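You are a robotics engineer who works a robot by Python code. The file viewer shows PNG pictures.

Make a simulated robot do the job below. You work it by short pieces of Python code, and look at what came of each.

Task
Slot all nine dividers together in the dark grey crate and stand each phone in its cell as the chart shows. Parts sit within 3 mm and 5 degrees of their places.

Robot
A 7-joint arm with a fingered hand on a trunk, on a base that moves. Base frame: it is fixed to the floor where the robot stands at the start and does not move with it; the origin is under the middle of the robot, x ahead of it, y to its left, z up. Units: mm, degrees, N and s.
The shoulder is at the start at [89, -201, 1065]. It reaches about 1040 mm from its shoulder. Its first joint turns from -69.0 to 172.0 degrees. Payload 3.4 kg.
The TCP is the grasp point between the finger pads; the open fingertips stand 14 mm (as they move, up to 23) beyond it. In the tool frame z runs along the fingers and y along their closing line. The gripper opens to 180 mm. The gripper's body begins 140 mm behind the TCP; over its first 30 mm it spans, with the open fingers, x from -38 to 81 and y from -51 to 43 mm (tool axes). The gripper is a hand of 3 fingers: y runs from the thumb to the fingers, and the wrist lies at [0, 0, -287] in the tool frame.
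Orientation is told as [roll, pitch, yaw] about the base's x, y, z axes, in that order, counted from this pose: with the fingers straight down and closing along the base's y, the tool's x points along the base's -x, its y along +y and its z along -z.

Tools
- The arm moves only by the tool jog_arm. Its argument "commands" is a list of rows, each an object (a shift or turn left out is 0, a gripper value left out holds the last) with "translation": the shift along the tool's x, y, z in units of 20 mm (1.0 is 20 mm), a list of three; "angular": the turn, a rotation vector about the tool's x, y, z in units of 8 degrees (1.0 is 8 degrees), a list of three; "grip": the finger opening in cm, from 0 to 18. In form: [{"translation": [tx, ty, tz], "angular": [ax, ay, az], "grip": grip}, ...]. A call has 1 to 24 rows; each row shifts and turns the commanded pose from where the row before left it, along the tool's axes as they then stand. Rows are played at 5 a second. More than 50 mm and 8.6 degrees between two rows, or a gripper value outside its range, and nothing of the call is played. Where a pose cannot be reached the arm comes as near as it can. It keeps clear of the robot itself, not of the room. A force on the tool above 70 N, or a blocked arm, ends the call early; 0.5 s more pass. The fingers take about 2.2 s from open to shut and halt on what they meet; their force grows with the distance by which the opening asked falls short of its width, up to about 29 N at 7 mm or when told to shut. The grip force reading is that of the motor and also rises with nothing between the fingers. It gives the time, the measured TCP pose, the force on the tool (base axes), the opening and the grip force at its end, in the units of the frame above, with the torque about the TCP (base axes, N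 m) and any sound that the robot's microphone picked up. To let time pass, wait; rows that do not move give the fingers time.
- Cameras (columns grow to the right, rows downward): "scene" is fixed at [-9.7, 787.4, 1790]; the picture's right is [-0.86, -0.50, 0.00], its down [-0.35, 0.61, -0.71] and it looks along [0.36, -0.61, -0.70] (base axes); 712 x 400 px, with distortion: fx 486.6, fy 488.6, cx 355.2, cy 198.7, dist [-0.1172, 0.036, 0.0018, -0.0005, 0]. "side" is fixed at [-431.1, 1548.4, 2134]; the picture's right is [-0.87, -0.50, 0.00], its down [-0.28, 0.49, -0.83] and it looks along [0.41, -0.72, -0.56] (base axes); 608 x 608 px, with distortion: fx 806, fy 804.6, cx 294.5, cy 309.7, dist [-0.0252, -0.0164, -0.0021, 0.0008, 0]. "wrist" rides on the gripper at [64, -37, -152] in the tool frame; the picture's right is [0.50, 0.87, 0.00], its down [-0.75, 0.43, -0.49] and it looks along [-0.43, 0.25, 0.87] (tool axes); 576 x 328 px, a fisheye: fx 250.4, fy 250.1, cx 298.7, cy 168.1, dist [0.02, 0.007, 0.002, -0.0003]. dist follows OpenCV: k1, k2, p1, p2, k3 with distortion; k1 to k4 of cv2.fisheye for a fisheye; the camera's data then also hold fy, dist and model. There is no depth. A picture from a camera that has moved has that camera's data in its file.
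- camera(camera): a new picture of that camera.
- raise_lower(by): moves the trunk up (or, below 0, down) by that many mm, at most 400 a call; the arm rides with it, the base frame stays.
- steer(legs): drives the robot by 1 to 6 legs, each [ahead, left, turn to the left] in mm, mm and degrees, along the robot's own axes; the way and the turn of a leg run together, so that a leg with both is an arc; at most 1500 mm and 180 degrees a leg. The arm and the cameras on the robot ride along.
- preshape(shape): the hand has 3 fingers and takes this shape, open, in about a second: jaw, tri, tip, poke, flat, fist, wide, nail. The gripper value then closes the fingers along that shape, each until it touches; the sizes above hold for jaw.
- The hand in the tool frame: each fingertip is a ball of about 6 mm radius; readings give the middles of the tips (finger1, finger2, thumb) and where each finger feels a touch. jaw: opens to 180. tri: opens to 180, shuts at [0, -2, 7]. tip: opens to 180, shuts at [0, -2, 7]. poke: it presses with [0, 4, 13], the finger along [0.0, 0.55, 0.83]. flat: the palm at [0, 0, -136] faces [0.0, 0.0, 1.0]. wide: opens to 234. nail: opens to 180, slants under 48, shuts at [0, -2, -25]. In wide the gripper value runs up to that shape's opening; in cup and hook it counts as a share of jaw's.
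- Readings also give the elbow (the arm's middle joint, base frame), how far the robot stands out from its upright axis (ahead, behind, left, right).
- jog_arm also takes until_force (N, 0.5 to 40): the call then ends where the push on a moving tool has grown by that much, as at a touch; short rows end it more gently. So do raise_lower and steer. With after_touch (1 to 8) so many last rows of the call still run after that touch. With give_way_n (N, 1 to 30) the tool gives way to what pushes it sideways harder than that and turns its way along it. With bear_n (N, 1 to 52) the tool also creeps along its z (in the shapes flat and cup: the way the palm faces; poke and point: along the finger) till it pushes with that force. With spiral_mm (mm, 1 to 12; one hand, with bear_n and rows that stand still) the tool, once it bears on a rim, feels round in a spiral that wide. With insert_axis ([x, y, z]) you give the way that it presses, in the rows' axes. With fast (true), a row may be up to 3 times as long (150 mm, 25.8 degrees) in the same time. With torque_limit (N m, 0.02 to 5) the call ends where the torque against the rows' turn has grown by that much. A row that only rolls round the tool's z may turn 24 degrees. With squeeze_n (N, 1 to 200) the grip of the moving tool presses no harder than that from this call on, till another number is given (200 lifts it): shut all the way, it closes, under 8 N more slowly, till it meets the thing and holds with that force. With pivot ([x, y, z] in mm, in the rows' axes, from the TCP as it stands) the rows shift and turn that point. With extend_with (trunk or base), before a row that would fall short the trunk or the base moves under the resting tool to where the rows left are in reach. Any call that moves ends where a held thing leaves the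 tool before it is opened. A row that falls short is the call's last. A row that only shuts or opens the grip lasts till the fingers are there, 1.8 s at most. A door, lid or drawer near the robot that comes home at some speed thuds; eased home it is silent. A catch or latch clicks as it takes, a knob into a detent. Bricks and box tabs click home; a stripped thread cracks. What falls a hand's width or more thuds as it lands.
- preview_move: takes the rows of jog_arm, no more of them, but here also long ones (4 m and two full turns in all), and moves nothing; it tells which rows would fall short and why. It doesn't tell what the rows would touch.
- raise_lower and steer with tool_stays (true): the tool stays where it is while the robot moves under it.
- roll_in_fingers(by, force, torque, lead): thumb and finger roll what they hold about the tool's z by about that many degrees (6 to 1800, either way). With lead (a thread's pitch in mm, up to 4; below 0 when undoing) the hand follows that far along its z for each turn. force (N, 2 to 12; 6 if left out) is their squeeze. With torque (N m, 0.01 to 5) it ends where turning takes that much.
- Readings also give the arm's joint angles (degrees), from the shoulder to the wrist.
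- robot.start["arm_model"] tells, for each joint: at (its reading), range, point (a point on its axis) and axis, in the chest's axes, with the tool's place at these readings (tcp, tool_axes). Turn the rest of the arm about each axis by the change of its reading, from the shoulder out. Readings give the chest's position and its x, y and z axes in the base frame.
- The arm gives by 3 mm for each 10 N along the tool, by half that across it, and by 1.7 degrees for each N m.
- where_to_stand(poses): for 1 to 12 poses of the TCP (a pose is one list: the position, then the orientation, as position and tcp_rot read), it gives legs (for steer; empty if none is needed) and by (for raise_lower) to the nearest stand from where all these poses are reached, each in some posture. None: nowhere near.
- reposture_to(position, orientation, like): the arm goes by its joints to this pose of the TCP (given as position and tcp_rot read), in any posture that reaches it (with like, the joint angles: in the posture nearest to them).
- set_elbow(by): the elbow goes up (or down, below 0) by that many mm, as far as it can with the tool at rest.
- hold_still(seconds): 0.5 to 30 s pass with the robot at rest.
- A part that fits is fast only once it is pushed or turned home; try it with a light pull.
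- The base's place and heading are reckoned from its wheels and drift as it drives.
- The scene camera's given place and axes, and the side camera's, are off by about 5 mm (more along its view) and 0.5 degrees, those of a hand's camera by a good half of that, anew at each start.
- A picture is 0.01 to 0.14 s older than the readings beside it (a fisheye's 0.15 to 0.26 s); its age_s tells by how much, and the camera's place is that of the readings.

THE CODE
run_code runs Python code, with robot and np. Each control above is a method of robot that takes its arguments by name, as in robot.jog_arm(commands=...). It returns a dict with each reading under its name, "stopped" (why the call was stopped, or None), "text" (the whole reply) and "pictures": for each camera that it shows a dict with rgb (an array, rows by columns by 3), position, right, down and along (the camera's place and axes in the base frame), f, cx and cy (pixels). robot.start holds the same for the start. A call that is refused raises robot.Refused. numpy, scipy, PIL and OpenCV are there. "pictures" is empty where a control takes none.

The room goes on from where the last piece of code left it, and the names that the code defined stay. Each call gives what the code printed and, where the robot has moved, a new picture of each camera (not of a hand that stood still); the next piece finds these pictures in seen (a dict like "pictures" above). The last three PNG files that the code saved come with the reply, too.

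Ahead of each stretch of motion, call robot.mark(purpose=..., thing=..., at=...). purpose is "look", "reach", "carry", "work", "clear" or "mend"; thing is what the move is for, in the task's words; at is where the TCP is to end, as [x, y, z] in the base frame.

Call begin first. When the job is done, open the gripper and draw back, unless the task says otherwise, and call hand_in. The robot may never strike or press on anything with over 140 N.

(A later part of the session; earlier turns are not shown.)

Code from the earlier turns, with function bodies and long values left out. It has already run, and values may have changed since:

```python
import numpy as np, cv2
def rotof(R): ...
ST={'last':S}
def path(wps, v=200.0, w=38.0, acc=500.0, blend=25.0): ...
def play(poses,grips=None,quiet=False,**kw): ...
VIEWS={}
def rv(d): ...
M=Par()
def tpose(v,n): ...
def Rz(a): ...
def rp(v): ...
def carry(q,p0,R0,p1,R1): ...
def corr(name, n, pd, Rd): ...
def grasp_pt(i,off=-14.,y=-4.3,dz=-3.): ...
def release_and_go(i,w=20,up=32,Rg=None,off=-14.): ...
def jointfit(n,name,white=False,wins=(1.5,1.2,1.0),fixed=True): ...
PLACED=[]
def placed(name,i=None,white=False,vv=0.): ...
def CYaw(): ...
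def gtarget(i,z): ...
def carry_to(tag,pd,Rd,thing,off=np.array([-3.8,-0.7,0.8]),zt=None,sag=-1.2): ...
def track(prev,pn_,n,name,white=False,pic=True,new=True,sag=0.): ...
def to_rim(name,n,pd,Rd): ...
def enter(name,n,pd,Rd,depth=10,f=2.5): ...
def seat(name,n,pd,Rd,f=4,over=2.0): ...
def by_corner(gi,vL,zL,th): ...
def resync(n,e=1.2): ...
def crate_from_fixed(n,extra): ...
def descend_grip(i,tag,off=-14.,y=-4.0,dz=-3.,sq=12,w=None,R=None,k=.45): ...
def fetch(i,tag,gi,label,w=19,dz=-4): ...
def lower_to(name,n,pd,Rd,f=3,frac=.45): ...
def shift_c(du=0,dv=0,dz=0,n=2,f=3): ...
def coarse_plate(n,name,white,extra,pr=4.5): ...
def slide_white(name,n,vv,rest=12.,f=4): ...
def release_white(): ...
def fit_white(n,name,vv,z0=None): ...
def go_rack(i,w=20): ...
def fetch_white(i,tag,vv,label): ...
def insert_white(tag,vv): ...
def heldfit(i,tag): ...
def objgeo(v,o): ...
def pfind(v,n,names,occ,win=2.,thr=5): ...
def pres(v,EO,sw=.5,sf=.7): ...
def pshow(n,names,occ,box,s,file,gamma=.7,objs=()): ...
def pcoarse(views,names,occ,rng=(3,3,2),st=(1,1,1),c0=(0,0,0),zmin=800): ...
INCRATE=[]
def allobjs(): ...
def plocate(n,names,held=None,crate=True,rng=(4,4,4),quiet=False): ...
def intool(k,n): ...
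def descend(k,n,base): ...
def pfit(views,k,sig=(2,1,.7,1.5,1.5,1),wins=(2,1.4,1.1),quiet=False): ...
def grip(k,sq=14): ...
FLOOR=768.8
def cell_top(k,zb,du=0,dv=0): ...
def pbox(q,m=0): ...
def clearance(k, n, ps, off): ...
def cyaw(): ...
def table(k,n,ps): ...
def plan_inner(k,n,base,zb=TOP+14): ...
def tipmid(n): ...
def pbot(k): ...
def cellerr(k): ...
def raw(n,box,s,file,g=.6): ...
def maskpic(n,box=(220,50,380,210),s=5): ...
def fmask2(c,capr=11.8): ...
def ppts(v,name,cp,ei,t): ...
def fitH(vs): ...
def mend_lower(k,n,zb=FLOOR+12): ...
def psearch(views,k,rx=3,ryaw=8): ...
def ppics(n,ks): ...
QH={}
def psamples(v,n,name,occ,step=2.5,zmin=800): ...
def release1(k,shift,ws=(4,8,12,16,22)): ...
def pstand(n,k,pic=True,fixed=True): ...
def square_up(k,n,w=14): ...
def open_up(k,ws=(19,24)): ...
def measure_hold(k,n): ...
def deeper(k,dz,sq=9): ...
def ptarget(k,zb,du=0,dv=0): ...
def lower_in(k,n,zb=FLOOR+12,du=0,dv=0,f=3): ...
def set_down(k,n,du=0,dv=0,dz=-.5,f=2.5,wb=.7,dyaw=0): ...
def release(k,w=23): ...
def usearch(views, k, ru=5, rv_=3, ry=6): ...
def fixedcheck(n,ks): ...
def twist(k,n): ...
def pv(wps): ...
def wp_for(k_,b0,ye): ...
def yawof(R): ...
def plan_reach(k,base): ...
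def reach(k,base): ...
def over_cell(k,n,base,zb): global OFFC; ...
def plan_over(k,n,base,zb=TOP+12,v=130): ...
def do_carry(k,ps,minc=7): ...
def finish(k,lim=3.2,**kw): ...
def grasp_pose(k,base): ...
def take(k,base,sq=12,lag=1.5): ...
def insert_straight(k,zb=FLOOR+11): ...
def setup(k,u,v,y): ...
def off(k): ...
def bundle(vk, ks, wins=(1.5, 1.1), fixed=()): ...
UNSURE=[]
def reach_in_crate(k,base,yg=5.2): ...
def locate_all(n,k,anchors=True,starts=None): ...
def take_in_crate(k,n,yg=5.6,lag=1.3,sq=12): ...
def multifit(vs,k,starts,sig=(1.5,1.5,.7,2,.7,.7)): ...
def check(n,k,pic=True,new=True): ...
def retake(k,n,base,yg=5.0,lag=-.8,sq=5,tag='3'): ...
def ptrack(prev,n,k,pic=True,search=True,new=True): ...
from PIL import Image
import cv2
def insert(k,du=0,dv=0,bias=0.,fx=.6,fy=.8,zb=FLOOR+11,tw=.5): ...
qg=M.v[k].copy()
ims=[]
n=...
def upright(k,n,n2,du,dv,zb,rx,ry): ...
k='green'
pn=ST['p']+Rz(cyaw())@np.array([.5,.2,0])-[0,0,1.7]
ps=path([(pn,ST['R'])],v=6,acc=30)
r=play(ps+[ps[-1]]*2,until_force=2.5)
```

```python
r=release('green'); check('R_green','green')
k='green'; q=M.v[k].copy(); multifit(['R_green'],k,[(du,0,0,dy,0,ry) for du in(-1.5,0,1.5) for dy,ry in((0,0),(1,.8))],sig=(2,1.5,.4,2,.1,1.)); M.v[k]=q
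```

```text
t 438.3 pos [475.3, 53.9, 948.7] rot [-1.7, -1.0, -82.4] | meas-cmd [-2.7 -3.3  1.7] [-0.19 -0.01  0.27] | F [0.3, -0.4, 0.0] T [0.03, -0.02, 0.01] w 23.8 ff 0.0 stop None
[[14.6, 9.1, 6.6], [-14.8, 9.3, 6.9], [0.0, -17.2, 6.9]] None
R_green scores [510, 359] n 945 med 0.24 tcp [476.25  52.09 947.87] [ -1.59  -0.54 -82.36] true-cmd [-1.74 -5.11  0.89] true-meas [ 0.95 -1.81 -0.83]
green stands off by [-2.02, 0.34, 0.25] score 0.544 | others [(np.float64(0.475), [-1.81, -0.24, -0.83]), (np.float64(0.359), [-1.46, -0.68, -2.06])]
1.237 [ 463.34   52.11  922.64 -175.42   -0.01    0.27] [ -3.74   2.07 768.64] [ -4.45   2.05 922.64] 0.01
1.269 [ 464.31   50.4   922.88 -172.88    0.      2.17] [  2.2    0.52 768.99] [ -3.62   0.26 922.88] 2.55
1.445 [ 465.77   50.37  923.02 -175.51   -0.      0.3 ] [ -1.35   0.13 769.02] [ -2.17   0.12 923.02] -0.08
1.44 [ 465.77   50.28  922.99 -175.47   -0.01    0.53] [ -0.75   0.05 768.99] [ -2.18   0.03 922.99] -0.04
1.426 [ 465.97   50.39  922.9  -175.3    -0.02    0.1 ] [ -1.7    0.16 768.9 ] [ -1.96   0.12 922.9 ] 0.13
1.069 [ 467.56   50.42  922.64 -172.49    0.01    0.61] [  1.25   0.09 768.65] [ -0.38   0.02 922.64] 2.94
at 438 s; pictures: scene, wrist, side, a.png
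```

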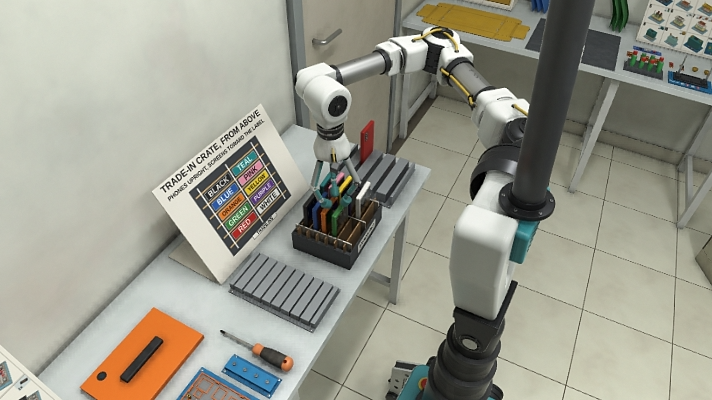

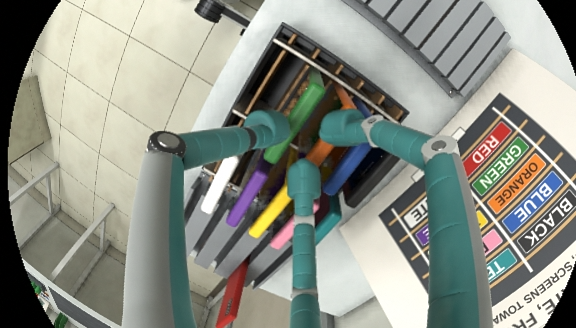

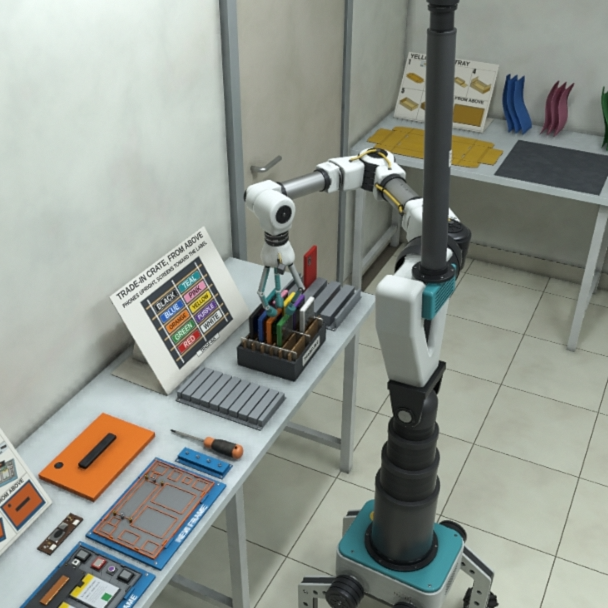

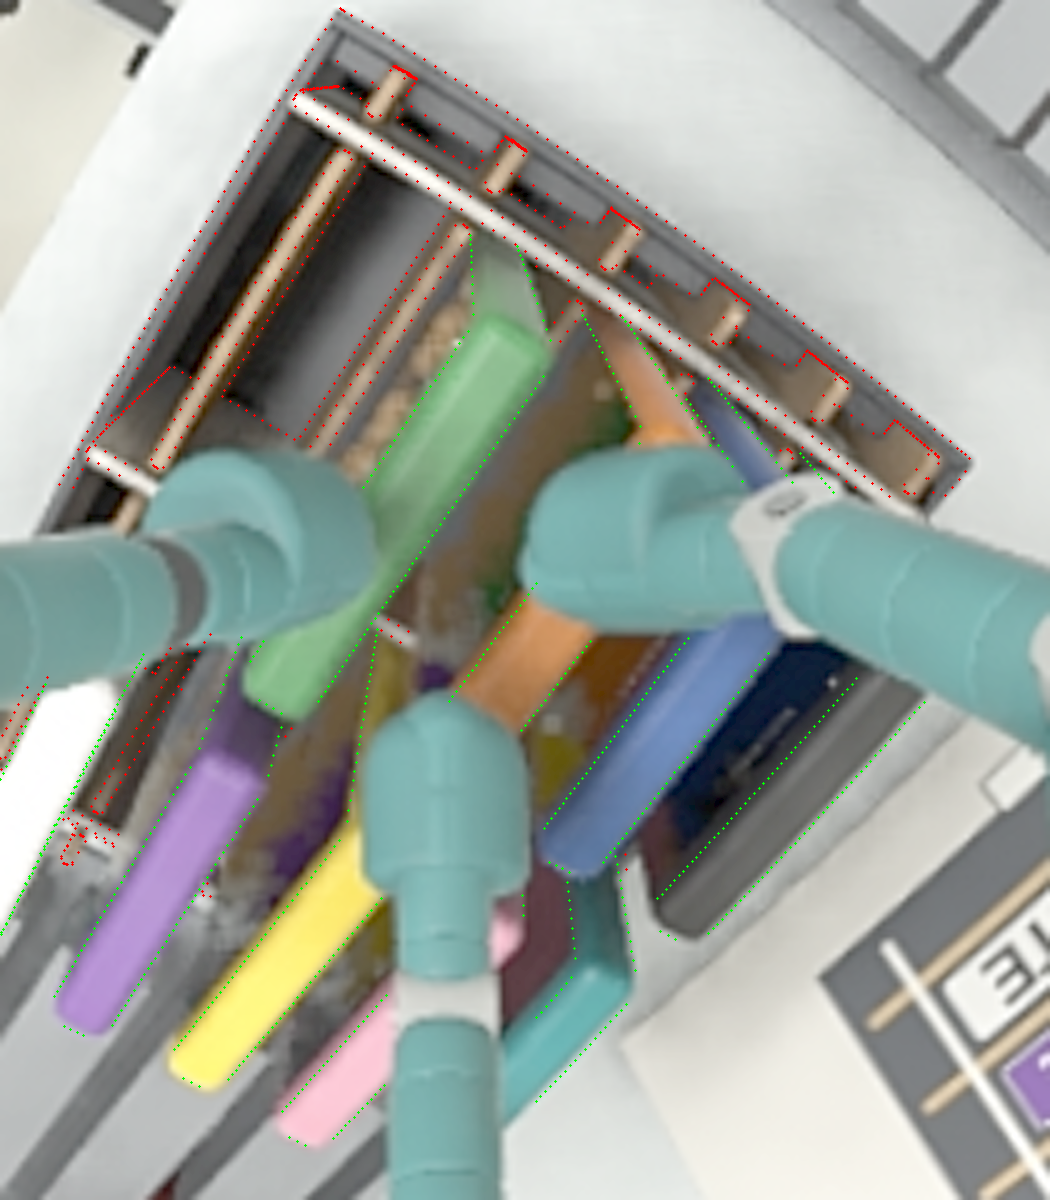

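```python
robot.hold_still(seconds=1.0)
check('R2_green','green')
k='green'; q=M.v[k].copy(); multifit(['R2_green'],k,[(du,0,0,dy,0,0) for du in(-1,0,1) for dy in(-1,1)],sig=(2,1.5,.4,2,.02,.02)); M.v[k]=q
fixedcheck('R2_green',['green','white','purple','orange'])
```

```text
R2_green scores [519, 374] n 936 med 0.23 tcp [476.27  52.2  949.28] [ -1.6   -0.56 -82.33] true-cmd [-1.73 -4.99  2.3 ] true-meas [ 0.97 -1.7   0.58]
green stands off by [-2.17, 0.46, 0.04] score 0.55 | others [(np.float64(0.447), [-4.37, 2.21, -0.2]), (np.float64(0.433), [-4.38, 2.33, -0.33])]
1.374 [ 464.68   50.44  922.87 -178.05   -0.      0.  ] [ -3.25   0.27 768.87] [ -3.25   0.27 922.87] -2.62
1.241 [ 464.46   52.45  922.78 -172.91   -0.     -0.  ] [ -3.3    2.3  768.78] [ -3.3    2.3  922.78] 2.52
1.432 [ 465.65   50.66  923.22 -175.38   -0.      0.  ] [ -2.26   0.42 769.22] [ -2.27   0.41 923.22] 0.05
1.432 [ 465.65   50.66  923.22 -175.36   -0.      0.  ] [ -2.26   0.43 769.22] [ -2.26   0.42 923.22] 0.07
1.408 [ 466.04   50.32  922.78 -176.06   -0.     -0.  ] [ -1.9    0.04 768.78] [ -1.9    0.04 922.78] -0.63
1.432 [ 465.65   50.66  923.22 -175.36   -0.      0.  ] [ -2.26   0.42 769.22] [ -2.26   0.42 923.22] 0.07
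green fixed cams: top off by [-2.4  0.6] yaw -0.15
white fixed cams: top off by [-1.8  1.3] yaw 1.78
purple fixed cams: top off by [-1.   0.1] yaw 1.26
orange fixed cams: top off by [1.6 0.6] yaw 0.17
at 439 s; pictures: scene, wrist, side, a.png
```

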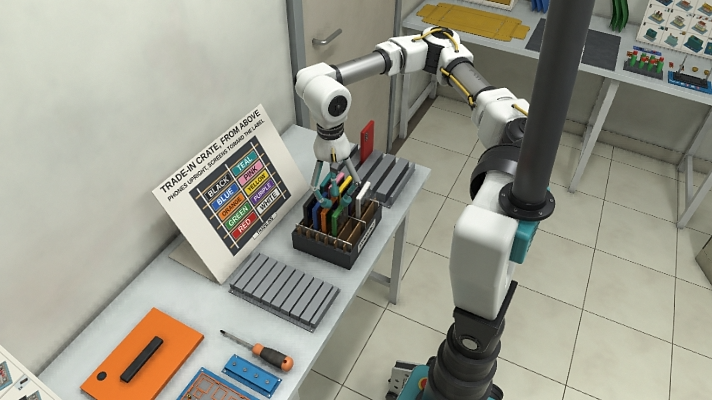

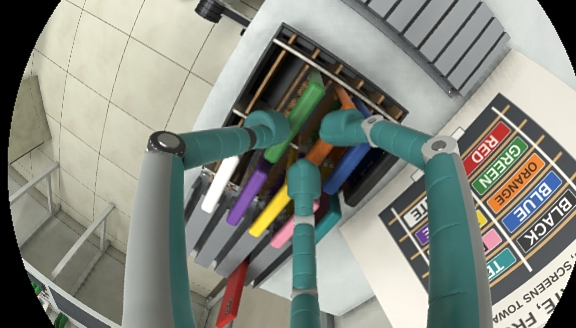

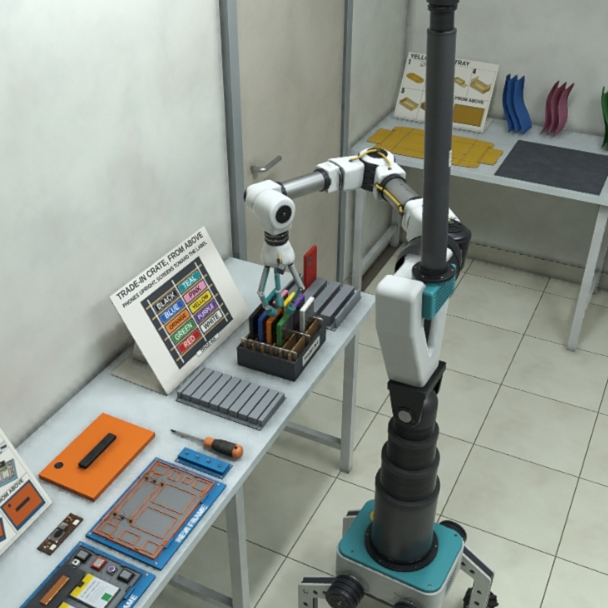

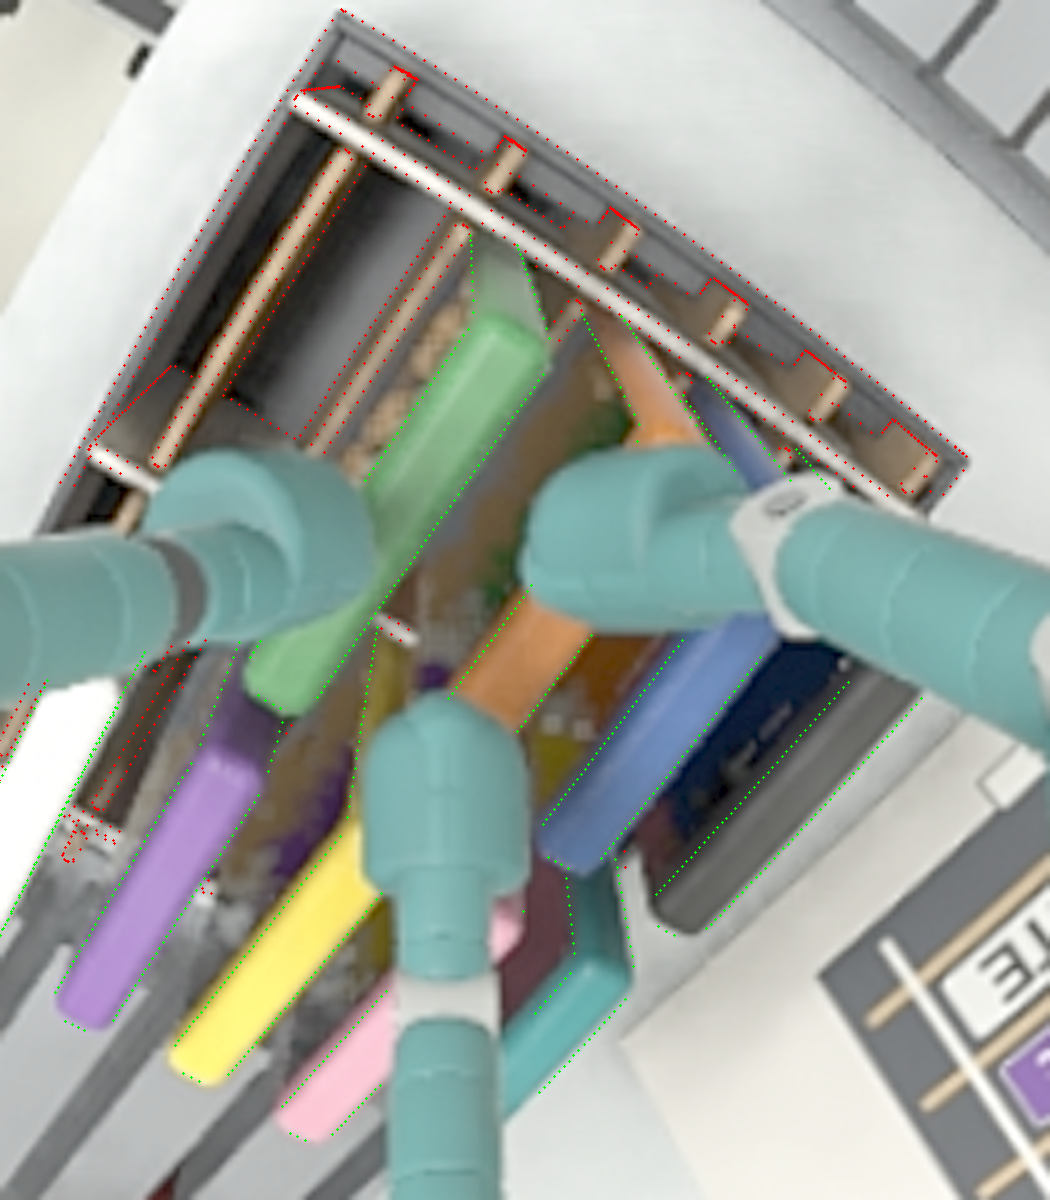

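```python
print(ST['p'],rotof(ST['R']),intool('green','R2_green'),twist('green','R2_green'))
```

```text
[477.99614609  57.19637773 946.98024461] [ -1.68023947  -0.80662357 -82.66888551] [ 0.19 -9.9  26.75] -3.0614391745495766
at 439 s; pictures: none, as the robot has not moved
```

```python
setup('green',-2.25,.45,0.)
r=retake('green','R2_green',270,yg=5.0,lag=-1.0,sq=5,tag='2')
```

```text
in tool [ 0.18 -9.96 26.97] move [ -5.6  -1.1 -28. ]
t 441.3 pos [471.5, 53.6, 922.6] rot [-0.1, -0.1, -85.3] | meas-cmd [-0.9 -2.5  3.6] [0.14 0.03 0.08] | F [-0.6, 0.4, 0.6] T [-0.02, 0.02, -0.05] w 28.4 ff 0.1 stop None
t 443.1 pos [471.5, 53.5, 922.2] rot [-0.2, -0.1, -85.3] | meas-cmd [-0.9 -2.6  3.2] [0.13 0.13 0.08] | F [-0.1, -0.9, -0.6] T [0.02, 0.0, 0.02] w 13.4 ff 4.8 stop None
[[7.9, 5.7, 5.9], [-4.7, 5.9, 6.2], [0.3, -16.0, 6.9]] [[7.5, 1.2, 6.4], [-5.0, 0.5, 6.7], [0.7, -12.7, 8.0]]
H2_green scores [523, 255] n 970 med 0.25 tcp [470.13  51.44 921.99] [  0.01   0.25 -85.15] true-cmd [-2.24 -4.68  2.99] true-meas [-1.37 -2.06 -0.21]
1.236 [465.82  50.48 922.47 183.9   -0.18  -0.11] [ -2.4    0.72 768.48] [ -2.1    0.23 922.47] -0.67
1.171 [467.29  50.17 922.16 184.17  -0.08  -0.02] [ -0.71   0.02 768.16] [ -0.67  -0.2  922.16] -0.4
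1.337 [464.01  51.18 923.05 184.75  -0.31   0.42] [ -2.72   1.92 769.06] [ -3.86   1.07 923.05] 0.18
1.237 [465.53  50.3  922.31 182.43  -0.21  -0.16] [ -2.82   0.65 768.31] [ -2.42   0.07 922.31] -2.14
1.262 [465.2   51.7  923.07 188.36  -0.1    0.8 ] [ -0.5    1.89 769.09] [ -2.63   1.49 923.07] 3.79
in tool [ 0.26 -6.12 -1.06] [ -2.72   1.92 769.06] [ -3.86   1.07 923.05] 0.18
at 443 s; pictures: scene, wrist, side, a.png, b.png
```

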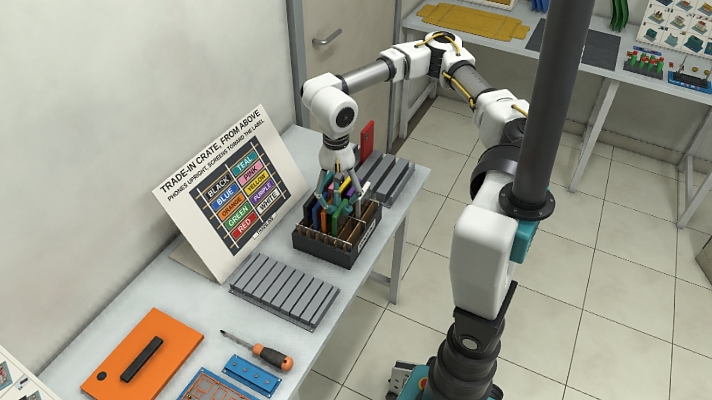

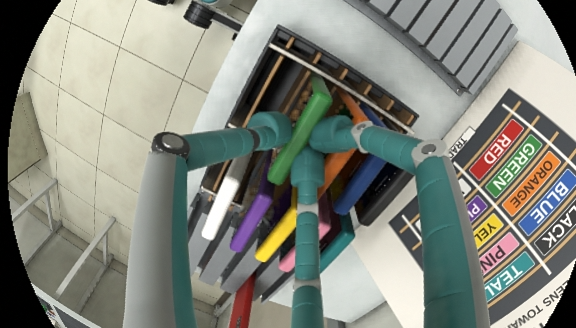

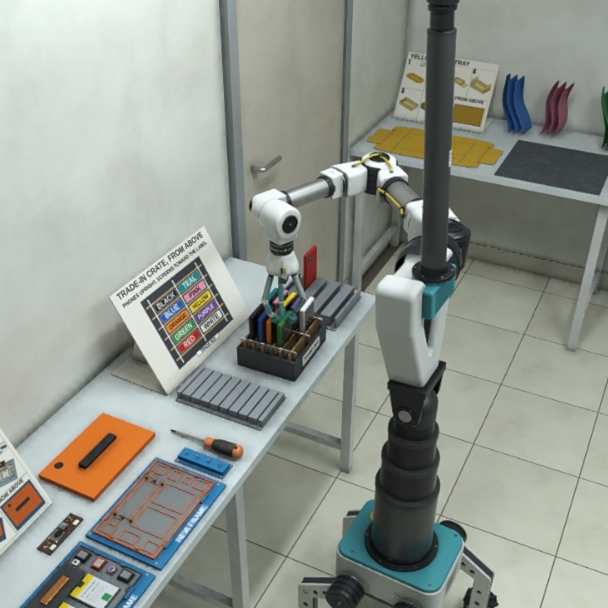

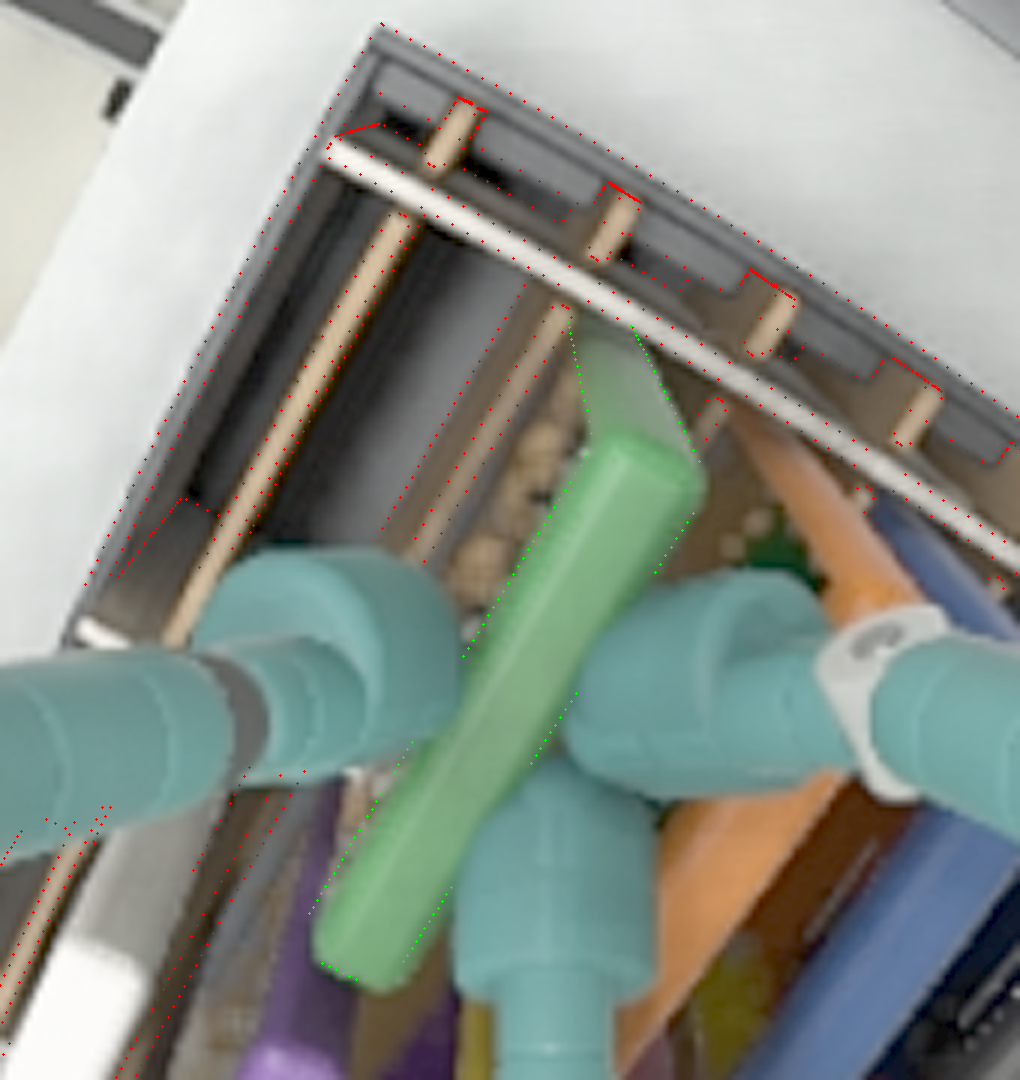

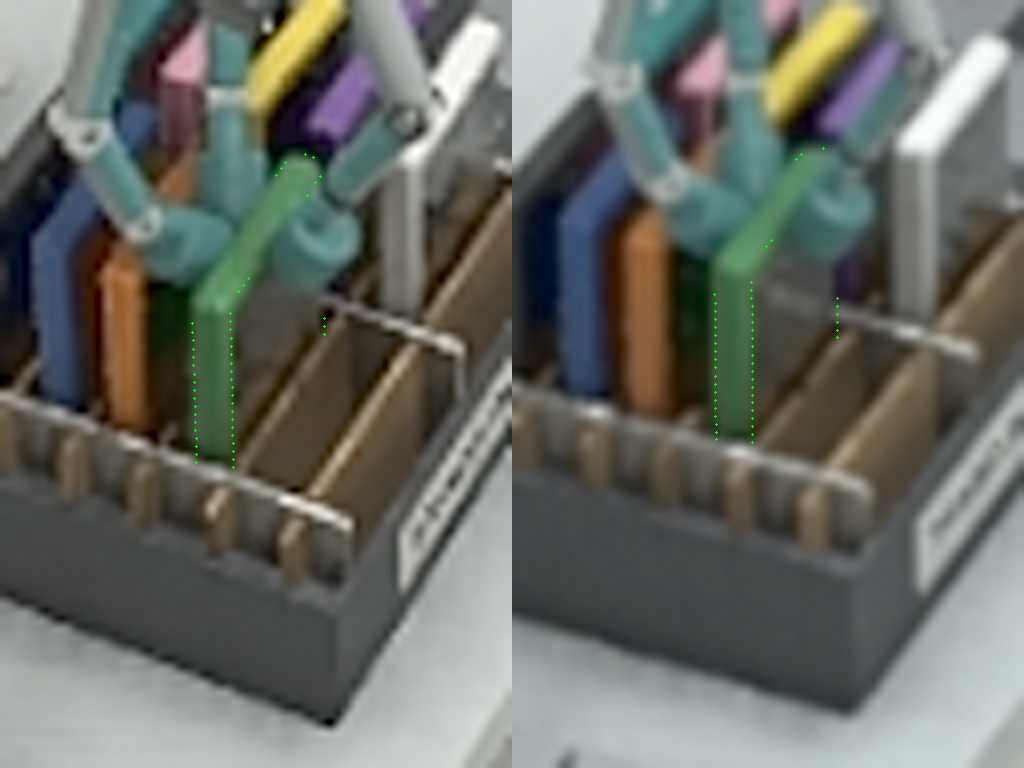

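```python
k='green'; p=ST['p'].copy(); d=Rz(cyaw())@np.array([3.6,-.4,0])
robot.mark(purpose='mend',thing='green phone to the middle of its cell',at=(p+d+[0,0,5.5]).round(1).tolist())
ps=path([(p+[0,0,4.5],ST['R']),(p+d+[0,0,5.5],ST['R'])],v=10,acc=35,blend=1.5); r=play(ps+[ps[-1]]*2); print(r['fingertips'])
ptrack('H2_green','E3_green',k,search=False)
```

```text
t 444.8 pos [472.8, 55.1, 925.7] rot [-0.2, 0.0, -85.3] | meas-cmd [-3.2 -0.9  1.2] [0.23 0.14 0.08] | F [0.2, 0.1, -1.7] T [-0.02, -0.05, -0.01] w 13.5 ff 5.3 stop None
[[8.6, 5.0, 6.4], [-4.7, 4.2, 7.2], [0.6, -16.8, 8.3]]
E3_green scores [536, 535] n 991 med 0.25 tcp [473.13  52.47 926.3 ] [ -0.01   0.34 -85.18] true-cmd [-2.86 -3.54  1.8 ] true-meas [ 0.33 -2.63  0.6 ]
fits [(0.521, [2.5, 2.5]), (0.521, [2.3, 2.6]), (0.506, [1.3, 3.7])]
change in hand [-0.22  0.27 -0.03  1.56  0.33  1.08] in tool [ 0.55 -6.81 -1.02] twist 1.5 tilt [-0.08  1.47] | cell error bottom, top, yaw [  2.48   2.47 773.38] [ -1.48   2.14 927.33] 1.71
at 445 s; pictures: scene, wrist, side, a.png, b.png
```

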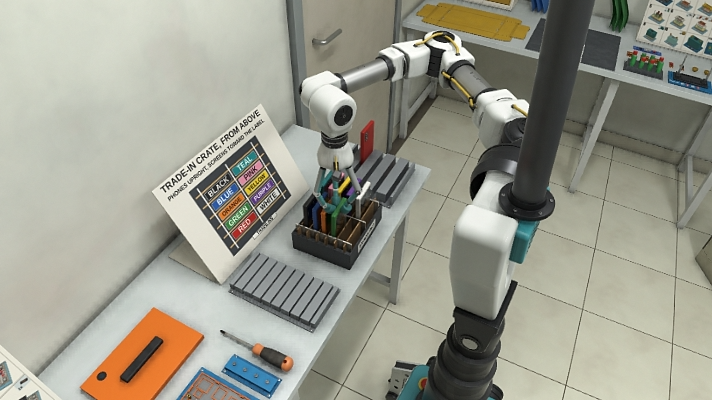

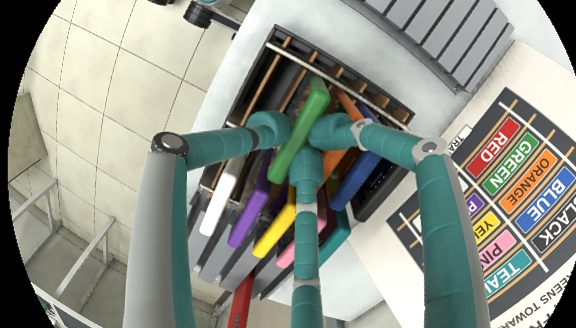

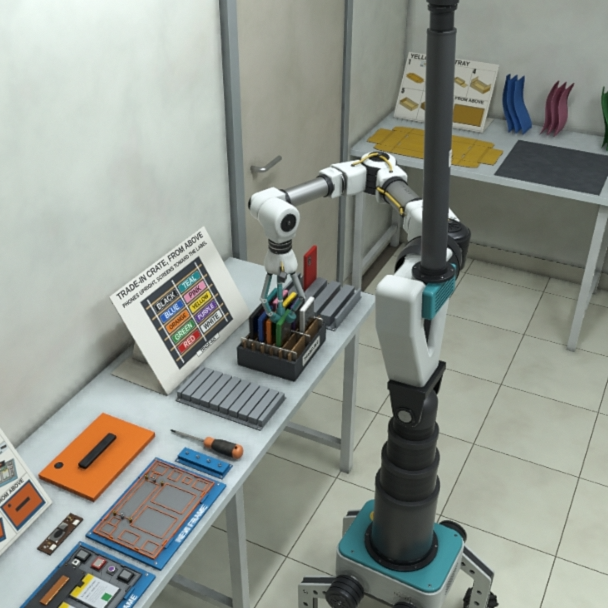

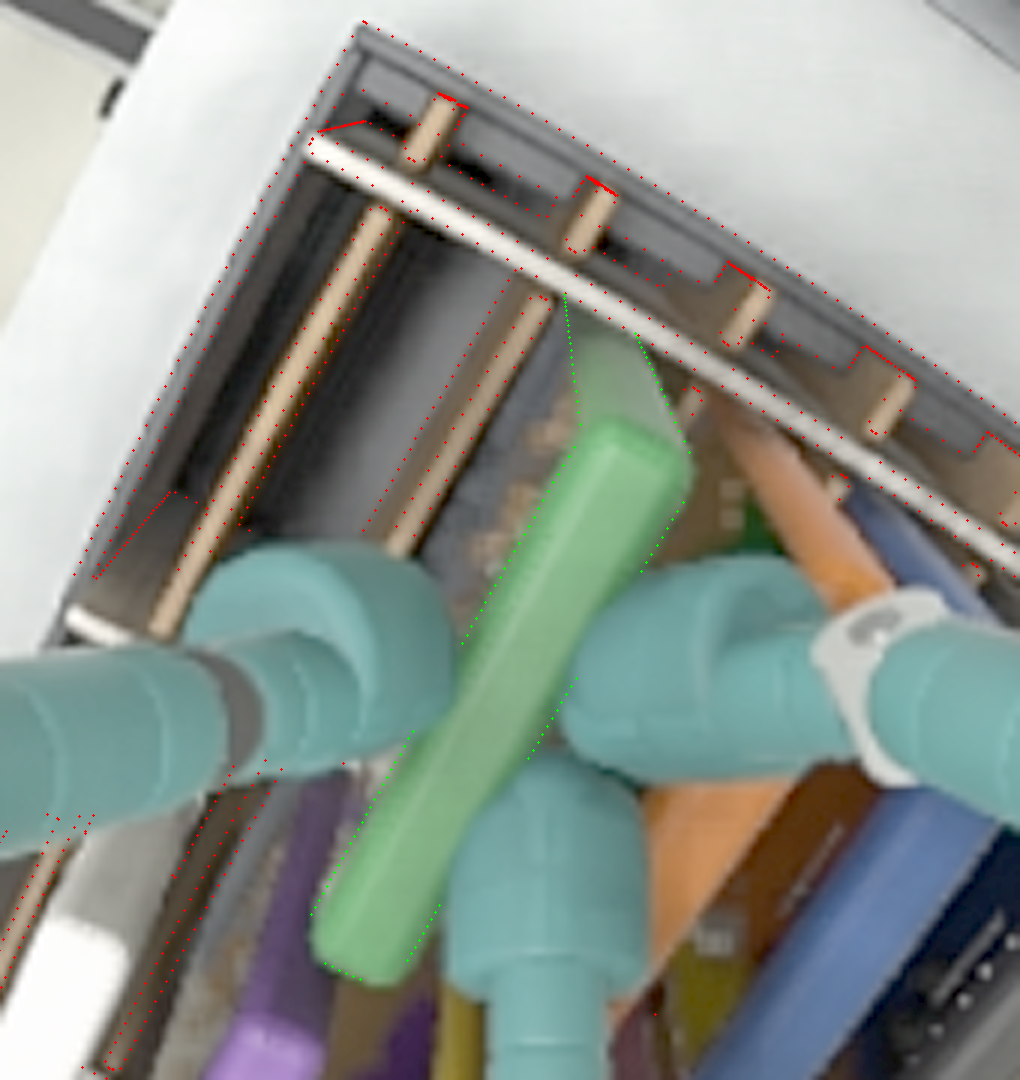

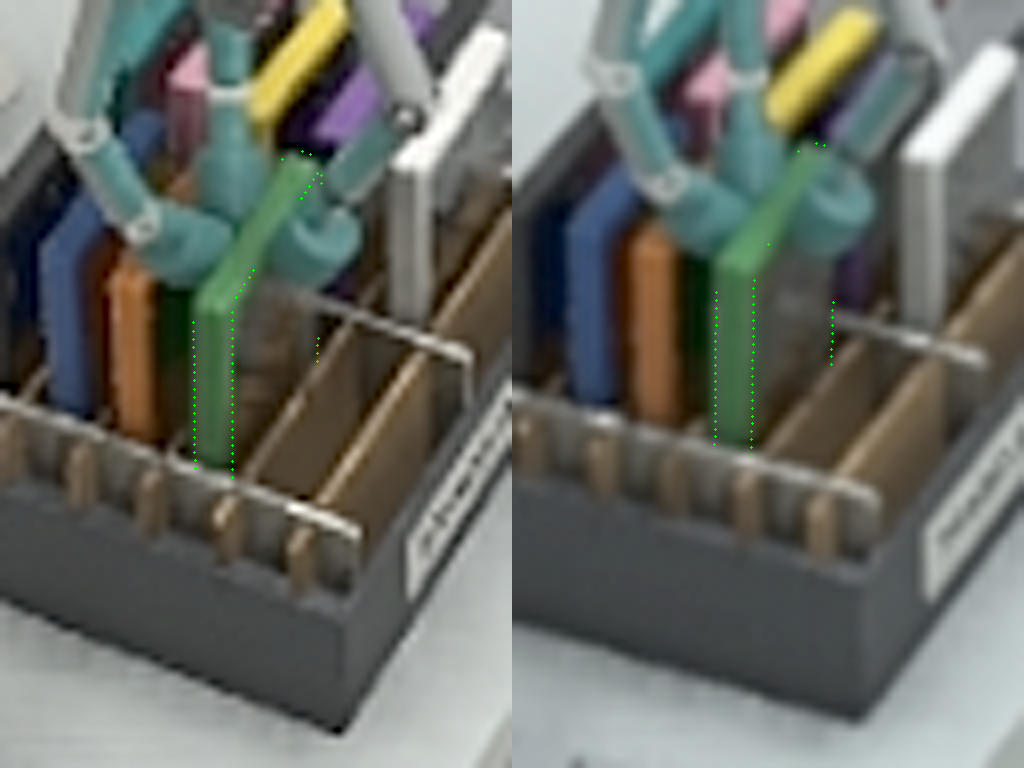

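```python
r=upright('green','E3_green','F3_green',du=.7,dv=1.5,zb=FLOOR-.6,rx=-.08,ry=.35)
```

```text
shift [ 1.3 -0.8 -5.3] [ -1.21  -0.27 -85.37]
t 446.2 pos [474.3, 52.9, 922.4] rot [-1.0, -0.4, -85.3] | meas-cmd [-3.  -2.3  3.2] [-0.11 -0.22  0.08] | F [-0.4, -1.2, -1.1] T [0.03, -0.02, -0.03] w 13.5 ff 4.7 stop None
[[8.6, 5.0, 6.4], [-4.7, 4.2, 7.2], [0.6, -16.8, 8.3]]
F3_green scores [535, 536] n 1010 med 0.25 tcp [474.65  50.85 923.02] [ -0.83  -0.04 -85.16] true-cmd [-2.63 -4.37  3.78] true-meas [ 0.35 -2.05  0.62]
fits [(0.472, [3.9, 0.2]), (0.465, [3.0, 0.4]), (0.451, [2.0, 1.5])]
change in hand [ 0.1   0.17  0.19  0.99 -0.06  0.77] in tool [ 0.71 -6.71 -1.22] twist 2.5 tilt [0.22 1.42] | cell error bottom, top, yaw [  3.87   0.15 770.38] [  0.03   0.57 924.33] 2.73
at 446 s; pictures: scene, wrist, side, a.png, b.png
```

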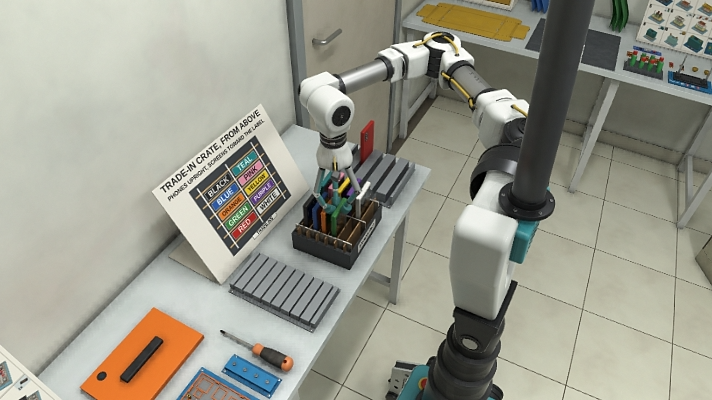

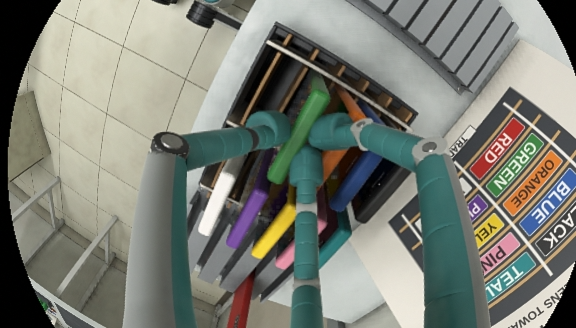

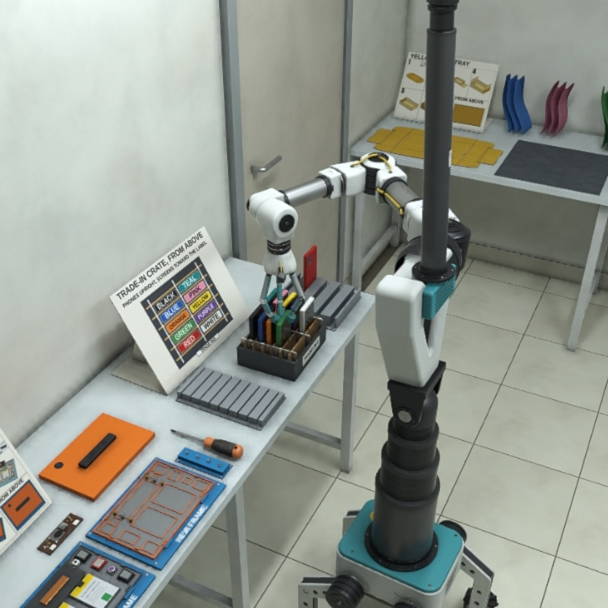

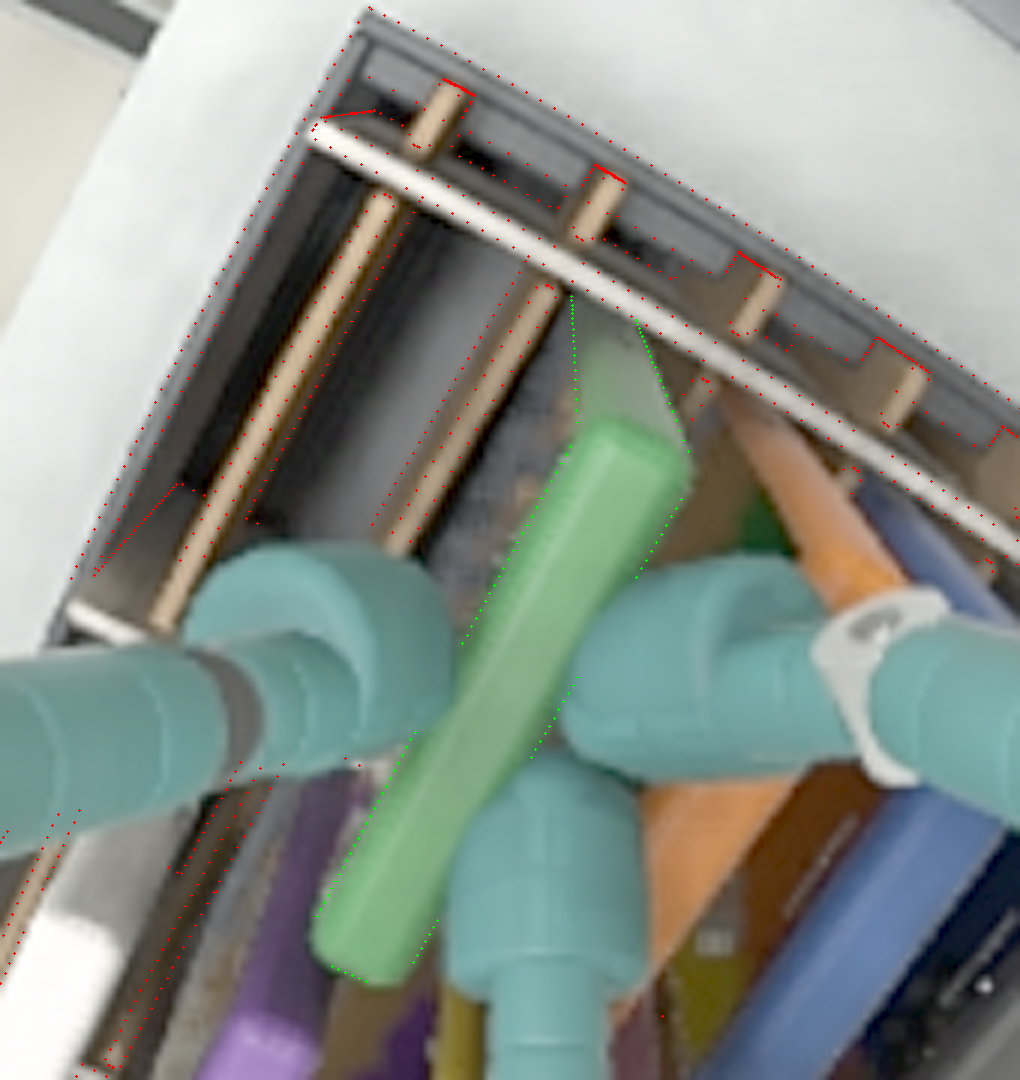

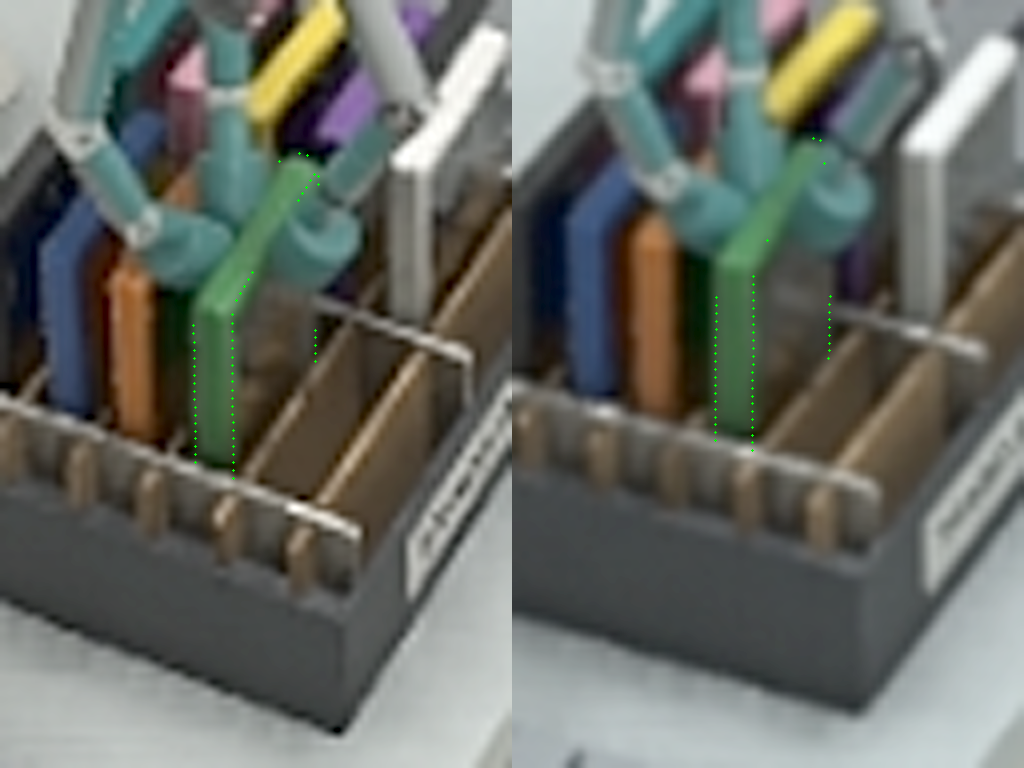

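```python
k='green'; qg=M.v[k].copy()
for n in ['F3_green']:
    print('wrist'); multifit([n],k,[(0,0,0,y,0,d) for d in(-1.,-.5,0) for y in(-1,0)],sig=(1.5,.6,.6,2,.15,1.2)); M.v[k]=qg.copy()
    print('fixed'); multifit(['sc'+n,'sd'+n],k,[(0,0,0,0,0,d) for d in(-1.2,-.6,0,.5)],sig=(.4,.4,.4,.5,.15,1.2)); M.v[k]=qg.copy()
k='teal'; qt=M.v[k].copy(); sv=list(INCRATE); INCRATE[:]=['pink','yellow','orange','blue','black']
M.v[k]=carry(QH['F4_teal'],*tpose(M.v,'E3_teal'),*tpose(M.v,'F4_teal')); print('teal F4 carried',*cellerr(k),'twist',twist(k,'F4_teal'))
multifit(['F4_teal'],k,[(0,0,0,0,0,d) for d in(-.6,0,.6)],sig=(1.5,1,.6,2,.3,1.)); M.v[k]=qt; INCRATE[:]=sv
ims=[]
for n in['H2_green','E3_green','F3_green']:
    c=VIEWS[n]['rgb'][60:110,298:340]; ims.append(cv2.resize((255*(c/255.)**.5).astype(np.uint8),None,fx=11,fy=11,interpolation=cv2.INTER_CUBIC))
Image.fromarray(np.hstack(ims)).save('b.png')
```

```text
wrist
1.369 [ 467.86   51.2   924.66 -172.68    0.22    1.04] [  2.8    0.31 770.69] [ -0.02   0.77 924.66] 2.75
1.368 [ 467.87   51.21  924.7  -172.63    0.23    1.05] [  2.83   0.32 770.72] [ -0.01   0.79 924.7 ] 2.8
1.363 [ 467.9    51.04  924.52 -172.74    0.21    1.35] [  3.66   0.22 770.57] [  0.01   0.62 924.52] 2.69
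1.361 [ 467.91   51.04  924.56 -172.7     0.22    1.37] [  3.73   0.2  770.6 ] [  0.02   0.62 924.56] 2.73
1.363 [ 467.9    51.04  924.53 -172.73    0.21    1.37] [  3.71   0.24 770.57] [  0.01   0.62 924.53] 2.7
1.363 [ 467.9    51.06  924.59 -172.68    0.21    1.36] [  3.69   0.26 770.63] [  0.01   0.64 924.59] 2.75
fixed
1.316 [ 467.98   51.13  924.23 -172.7     0.21    1.15] [  3.2    0.27 770.26] [  0.1    0.7  924.23] 2.73
1.325 [ 467.95   51.11  924.23 -172.69    0.22    1.23] [  3.4    0.26 770.27] [  0.06   0.68 924.23] 2.74
1.322 [ 467.91   51.09  924.23 -172.68    0.22    1.39] [  3.79   0.25 770.28] [  0.02   0.66 924.23] 2.75
1.323 [ 467.86   51.07  924.22 -172.67    0.22    1.47] [  3.96   0.24 770.28] [ -0.02   0.65 924.22] 2.76
teal F4 carried [ -0.9   -0.91 763.05] [  1.23  -0.62 917.04] 1.19 twist 2.2774271992570903
1.56 [557.63 -27.63 917.48   5.67  -0.26   0.76] [ -0.53  -0.07 763.49] [  1.49   0.67 917.48] 1.1
1.522 [557.73 -27.51 917.46   5.4   -0.17   1.06] [ -1.24   0.27 763.48] [  1.61   0.77 917.46] 0.83
1.363 [557.78 -27.38 917.47   5.45  -0.01   1.6 ] [ -2.64   0.82 763.53] [  1.67   0.91 917.47] 0.88
at 446 s; pictures: b.png
```

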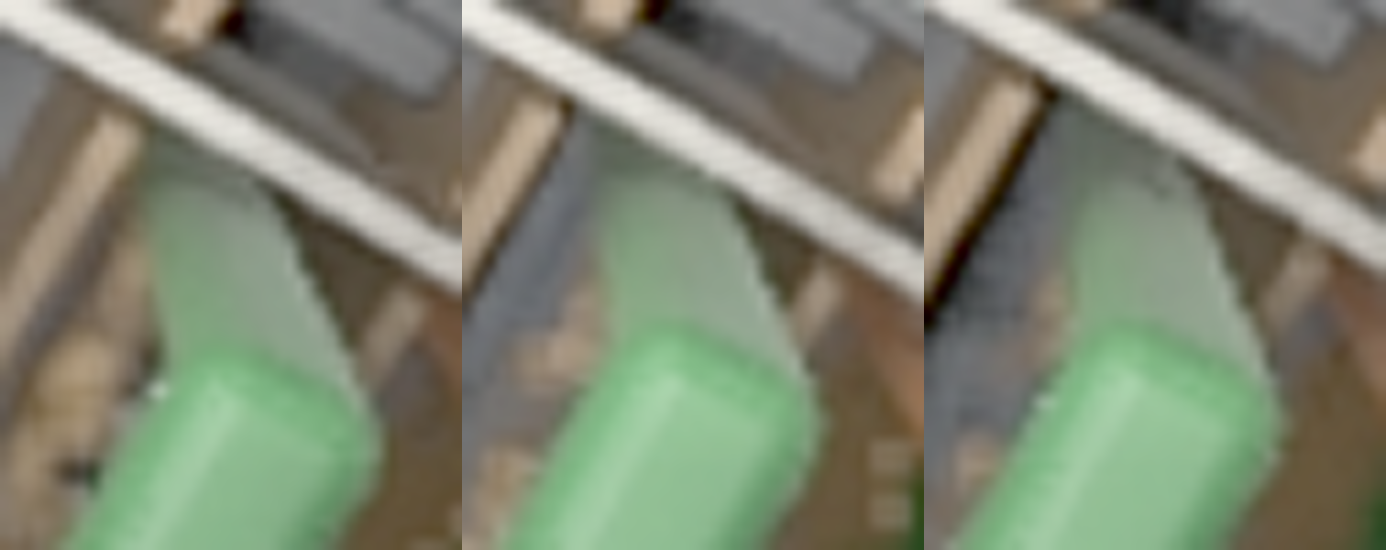

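```python
k='green'; p=ST['p'].copy(); d=Rz(cyaw())@np.array([-2.7,0,0]); Rn=Rz(-1.0)@ST['R']
robot.mark(purpose='mend',thing='green phone to the middle of its cell',at=(p+d-[0,0,.6]).round(1).tolist())
ps=path([(p+d*.3+[0,0,3.5],ST['R']),(p+d+[0,0,3.5],Rn),(p+d-[0,0,.8],Rn)],v=8,w=3,acc=30,blend=1); r=play(ps+[ps[-1]]*2); print(len(ps),r['fingertips'])
M.v[k][5]=1.25
ptrack('F3_green','F4_green',k,search=False)
```

```text
t 448.8 pos [472.0, 52.1, 922.4] rot [-1.0, -0.3, -86.2] | meas-cmd [-2.6 -2.9  4. ] [-0.01 -0.21  0.18] | F [0.3, -0.5, -0.2] T [0.01, 0.0, 0.01] w 13.9 ff 4.8 stop None
8 [[8.6, 5.0, 6.4], [-4.7, 4.2, 7.2], [0.6, -16.8, 8.3]]
F4_green scores [532, 522] n 1001 med 0.26 tcp [472.75  50.16 922.5 ] [ -0.89   0.09 -86.04] true-cmd [-1.84 -4.84  4.06] true-meas [ 0.75 -1.94  0.1 ]
fits [(0.529, [2.8, -1.9]), (0.525, [2.7, -1.2]), (0.499, [1.4, -0.8])]
change in hand [-0.04 -0.15  0.14 -0.32  0.66  0.57] in tool [ 0.56 -6.76 -1.35] twist 2.1 tilt [0.75 1.76] | cell error bottom, top, yaw [  2.83  -1.9  770.04] [ -1.96  -0.02 923.95] 1.53
at 449 s; pictures: scene, wrist, side, a.png, b.png
```

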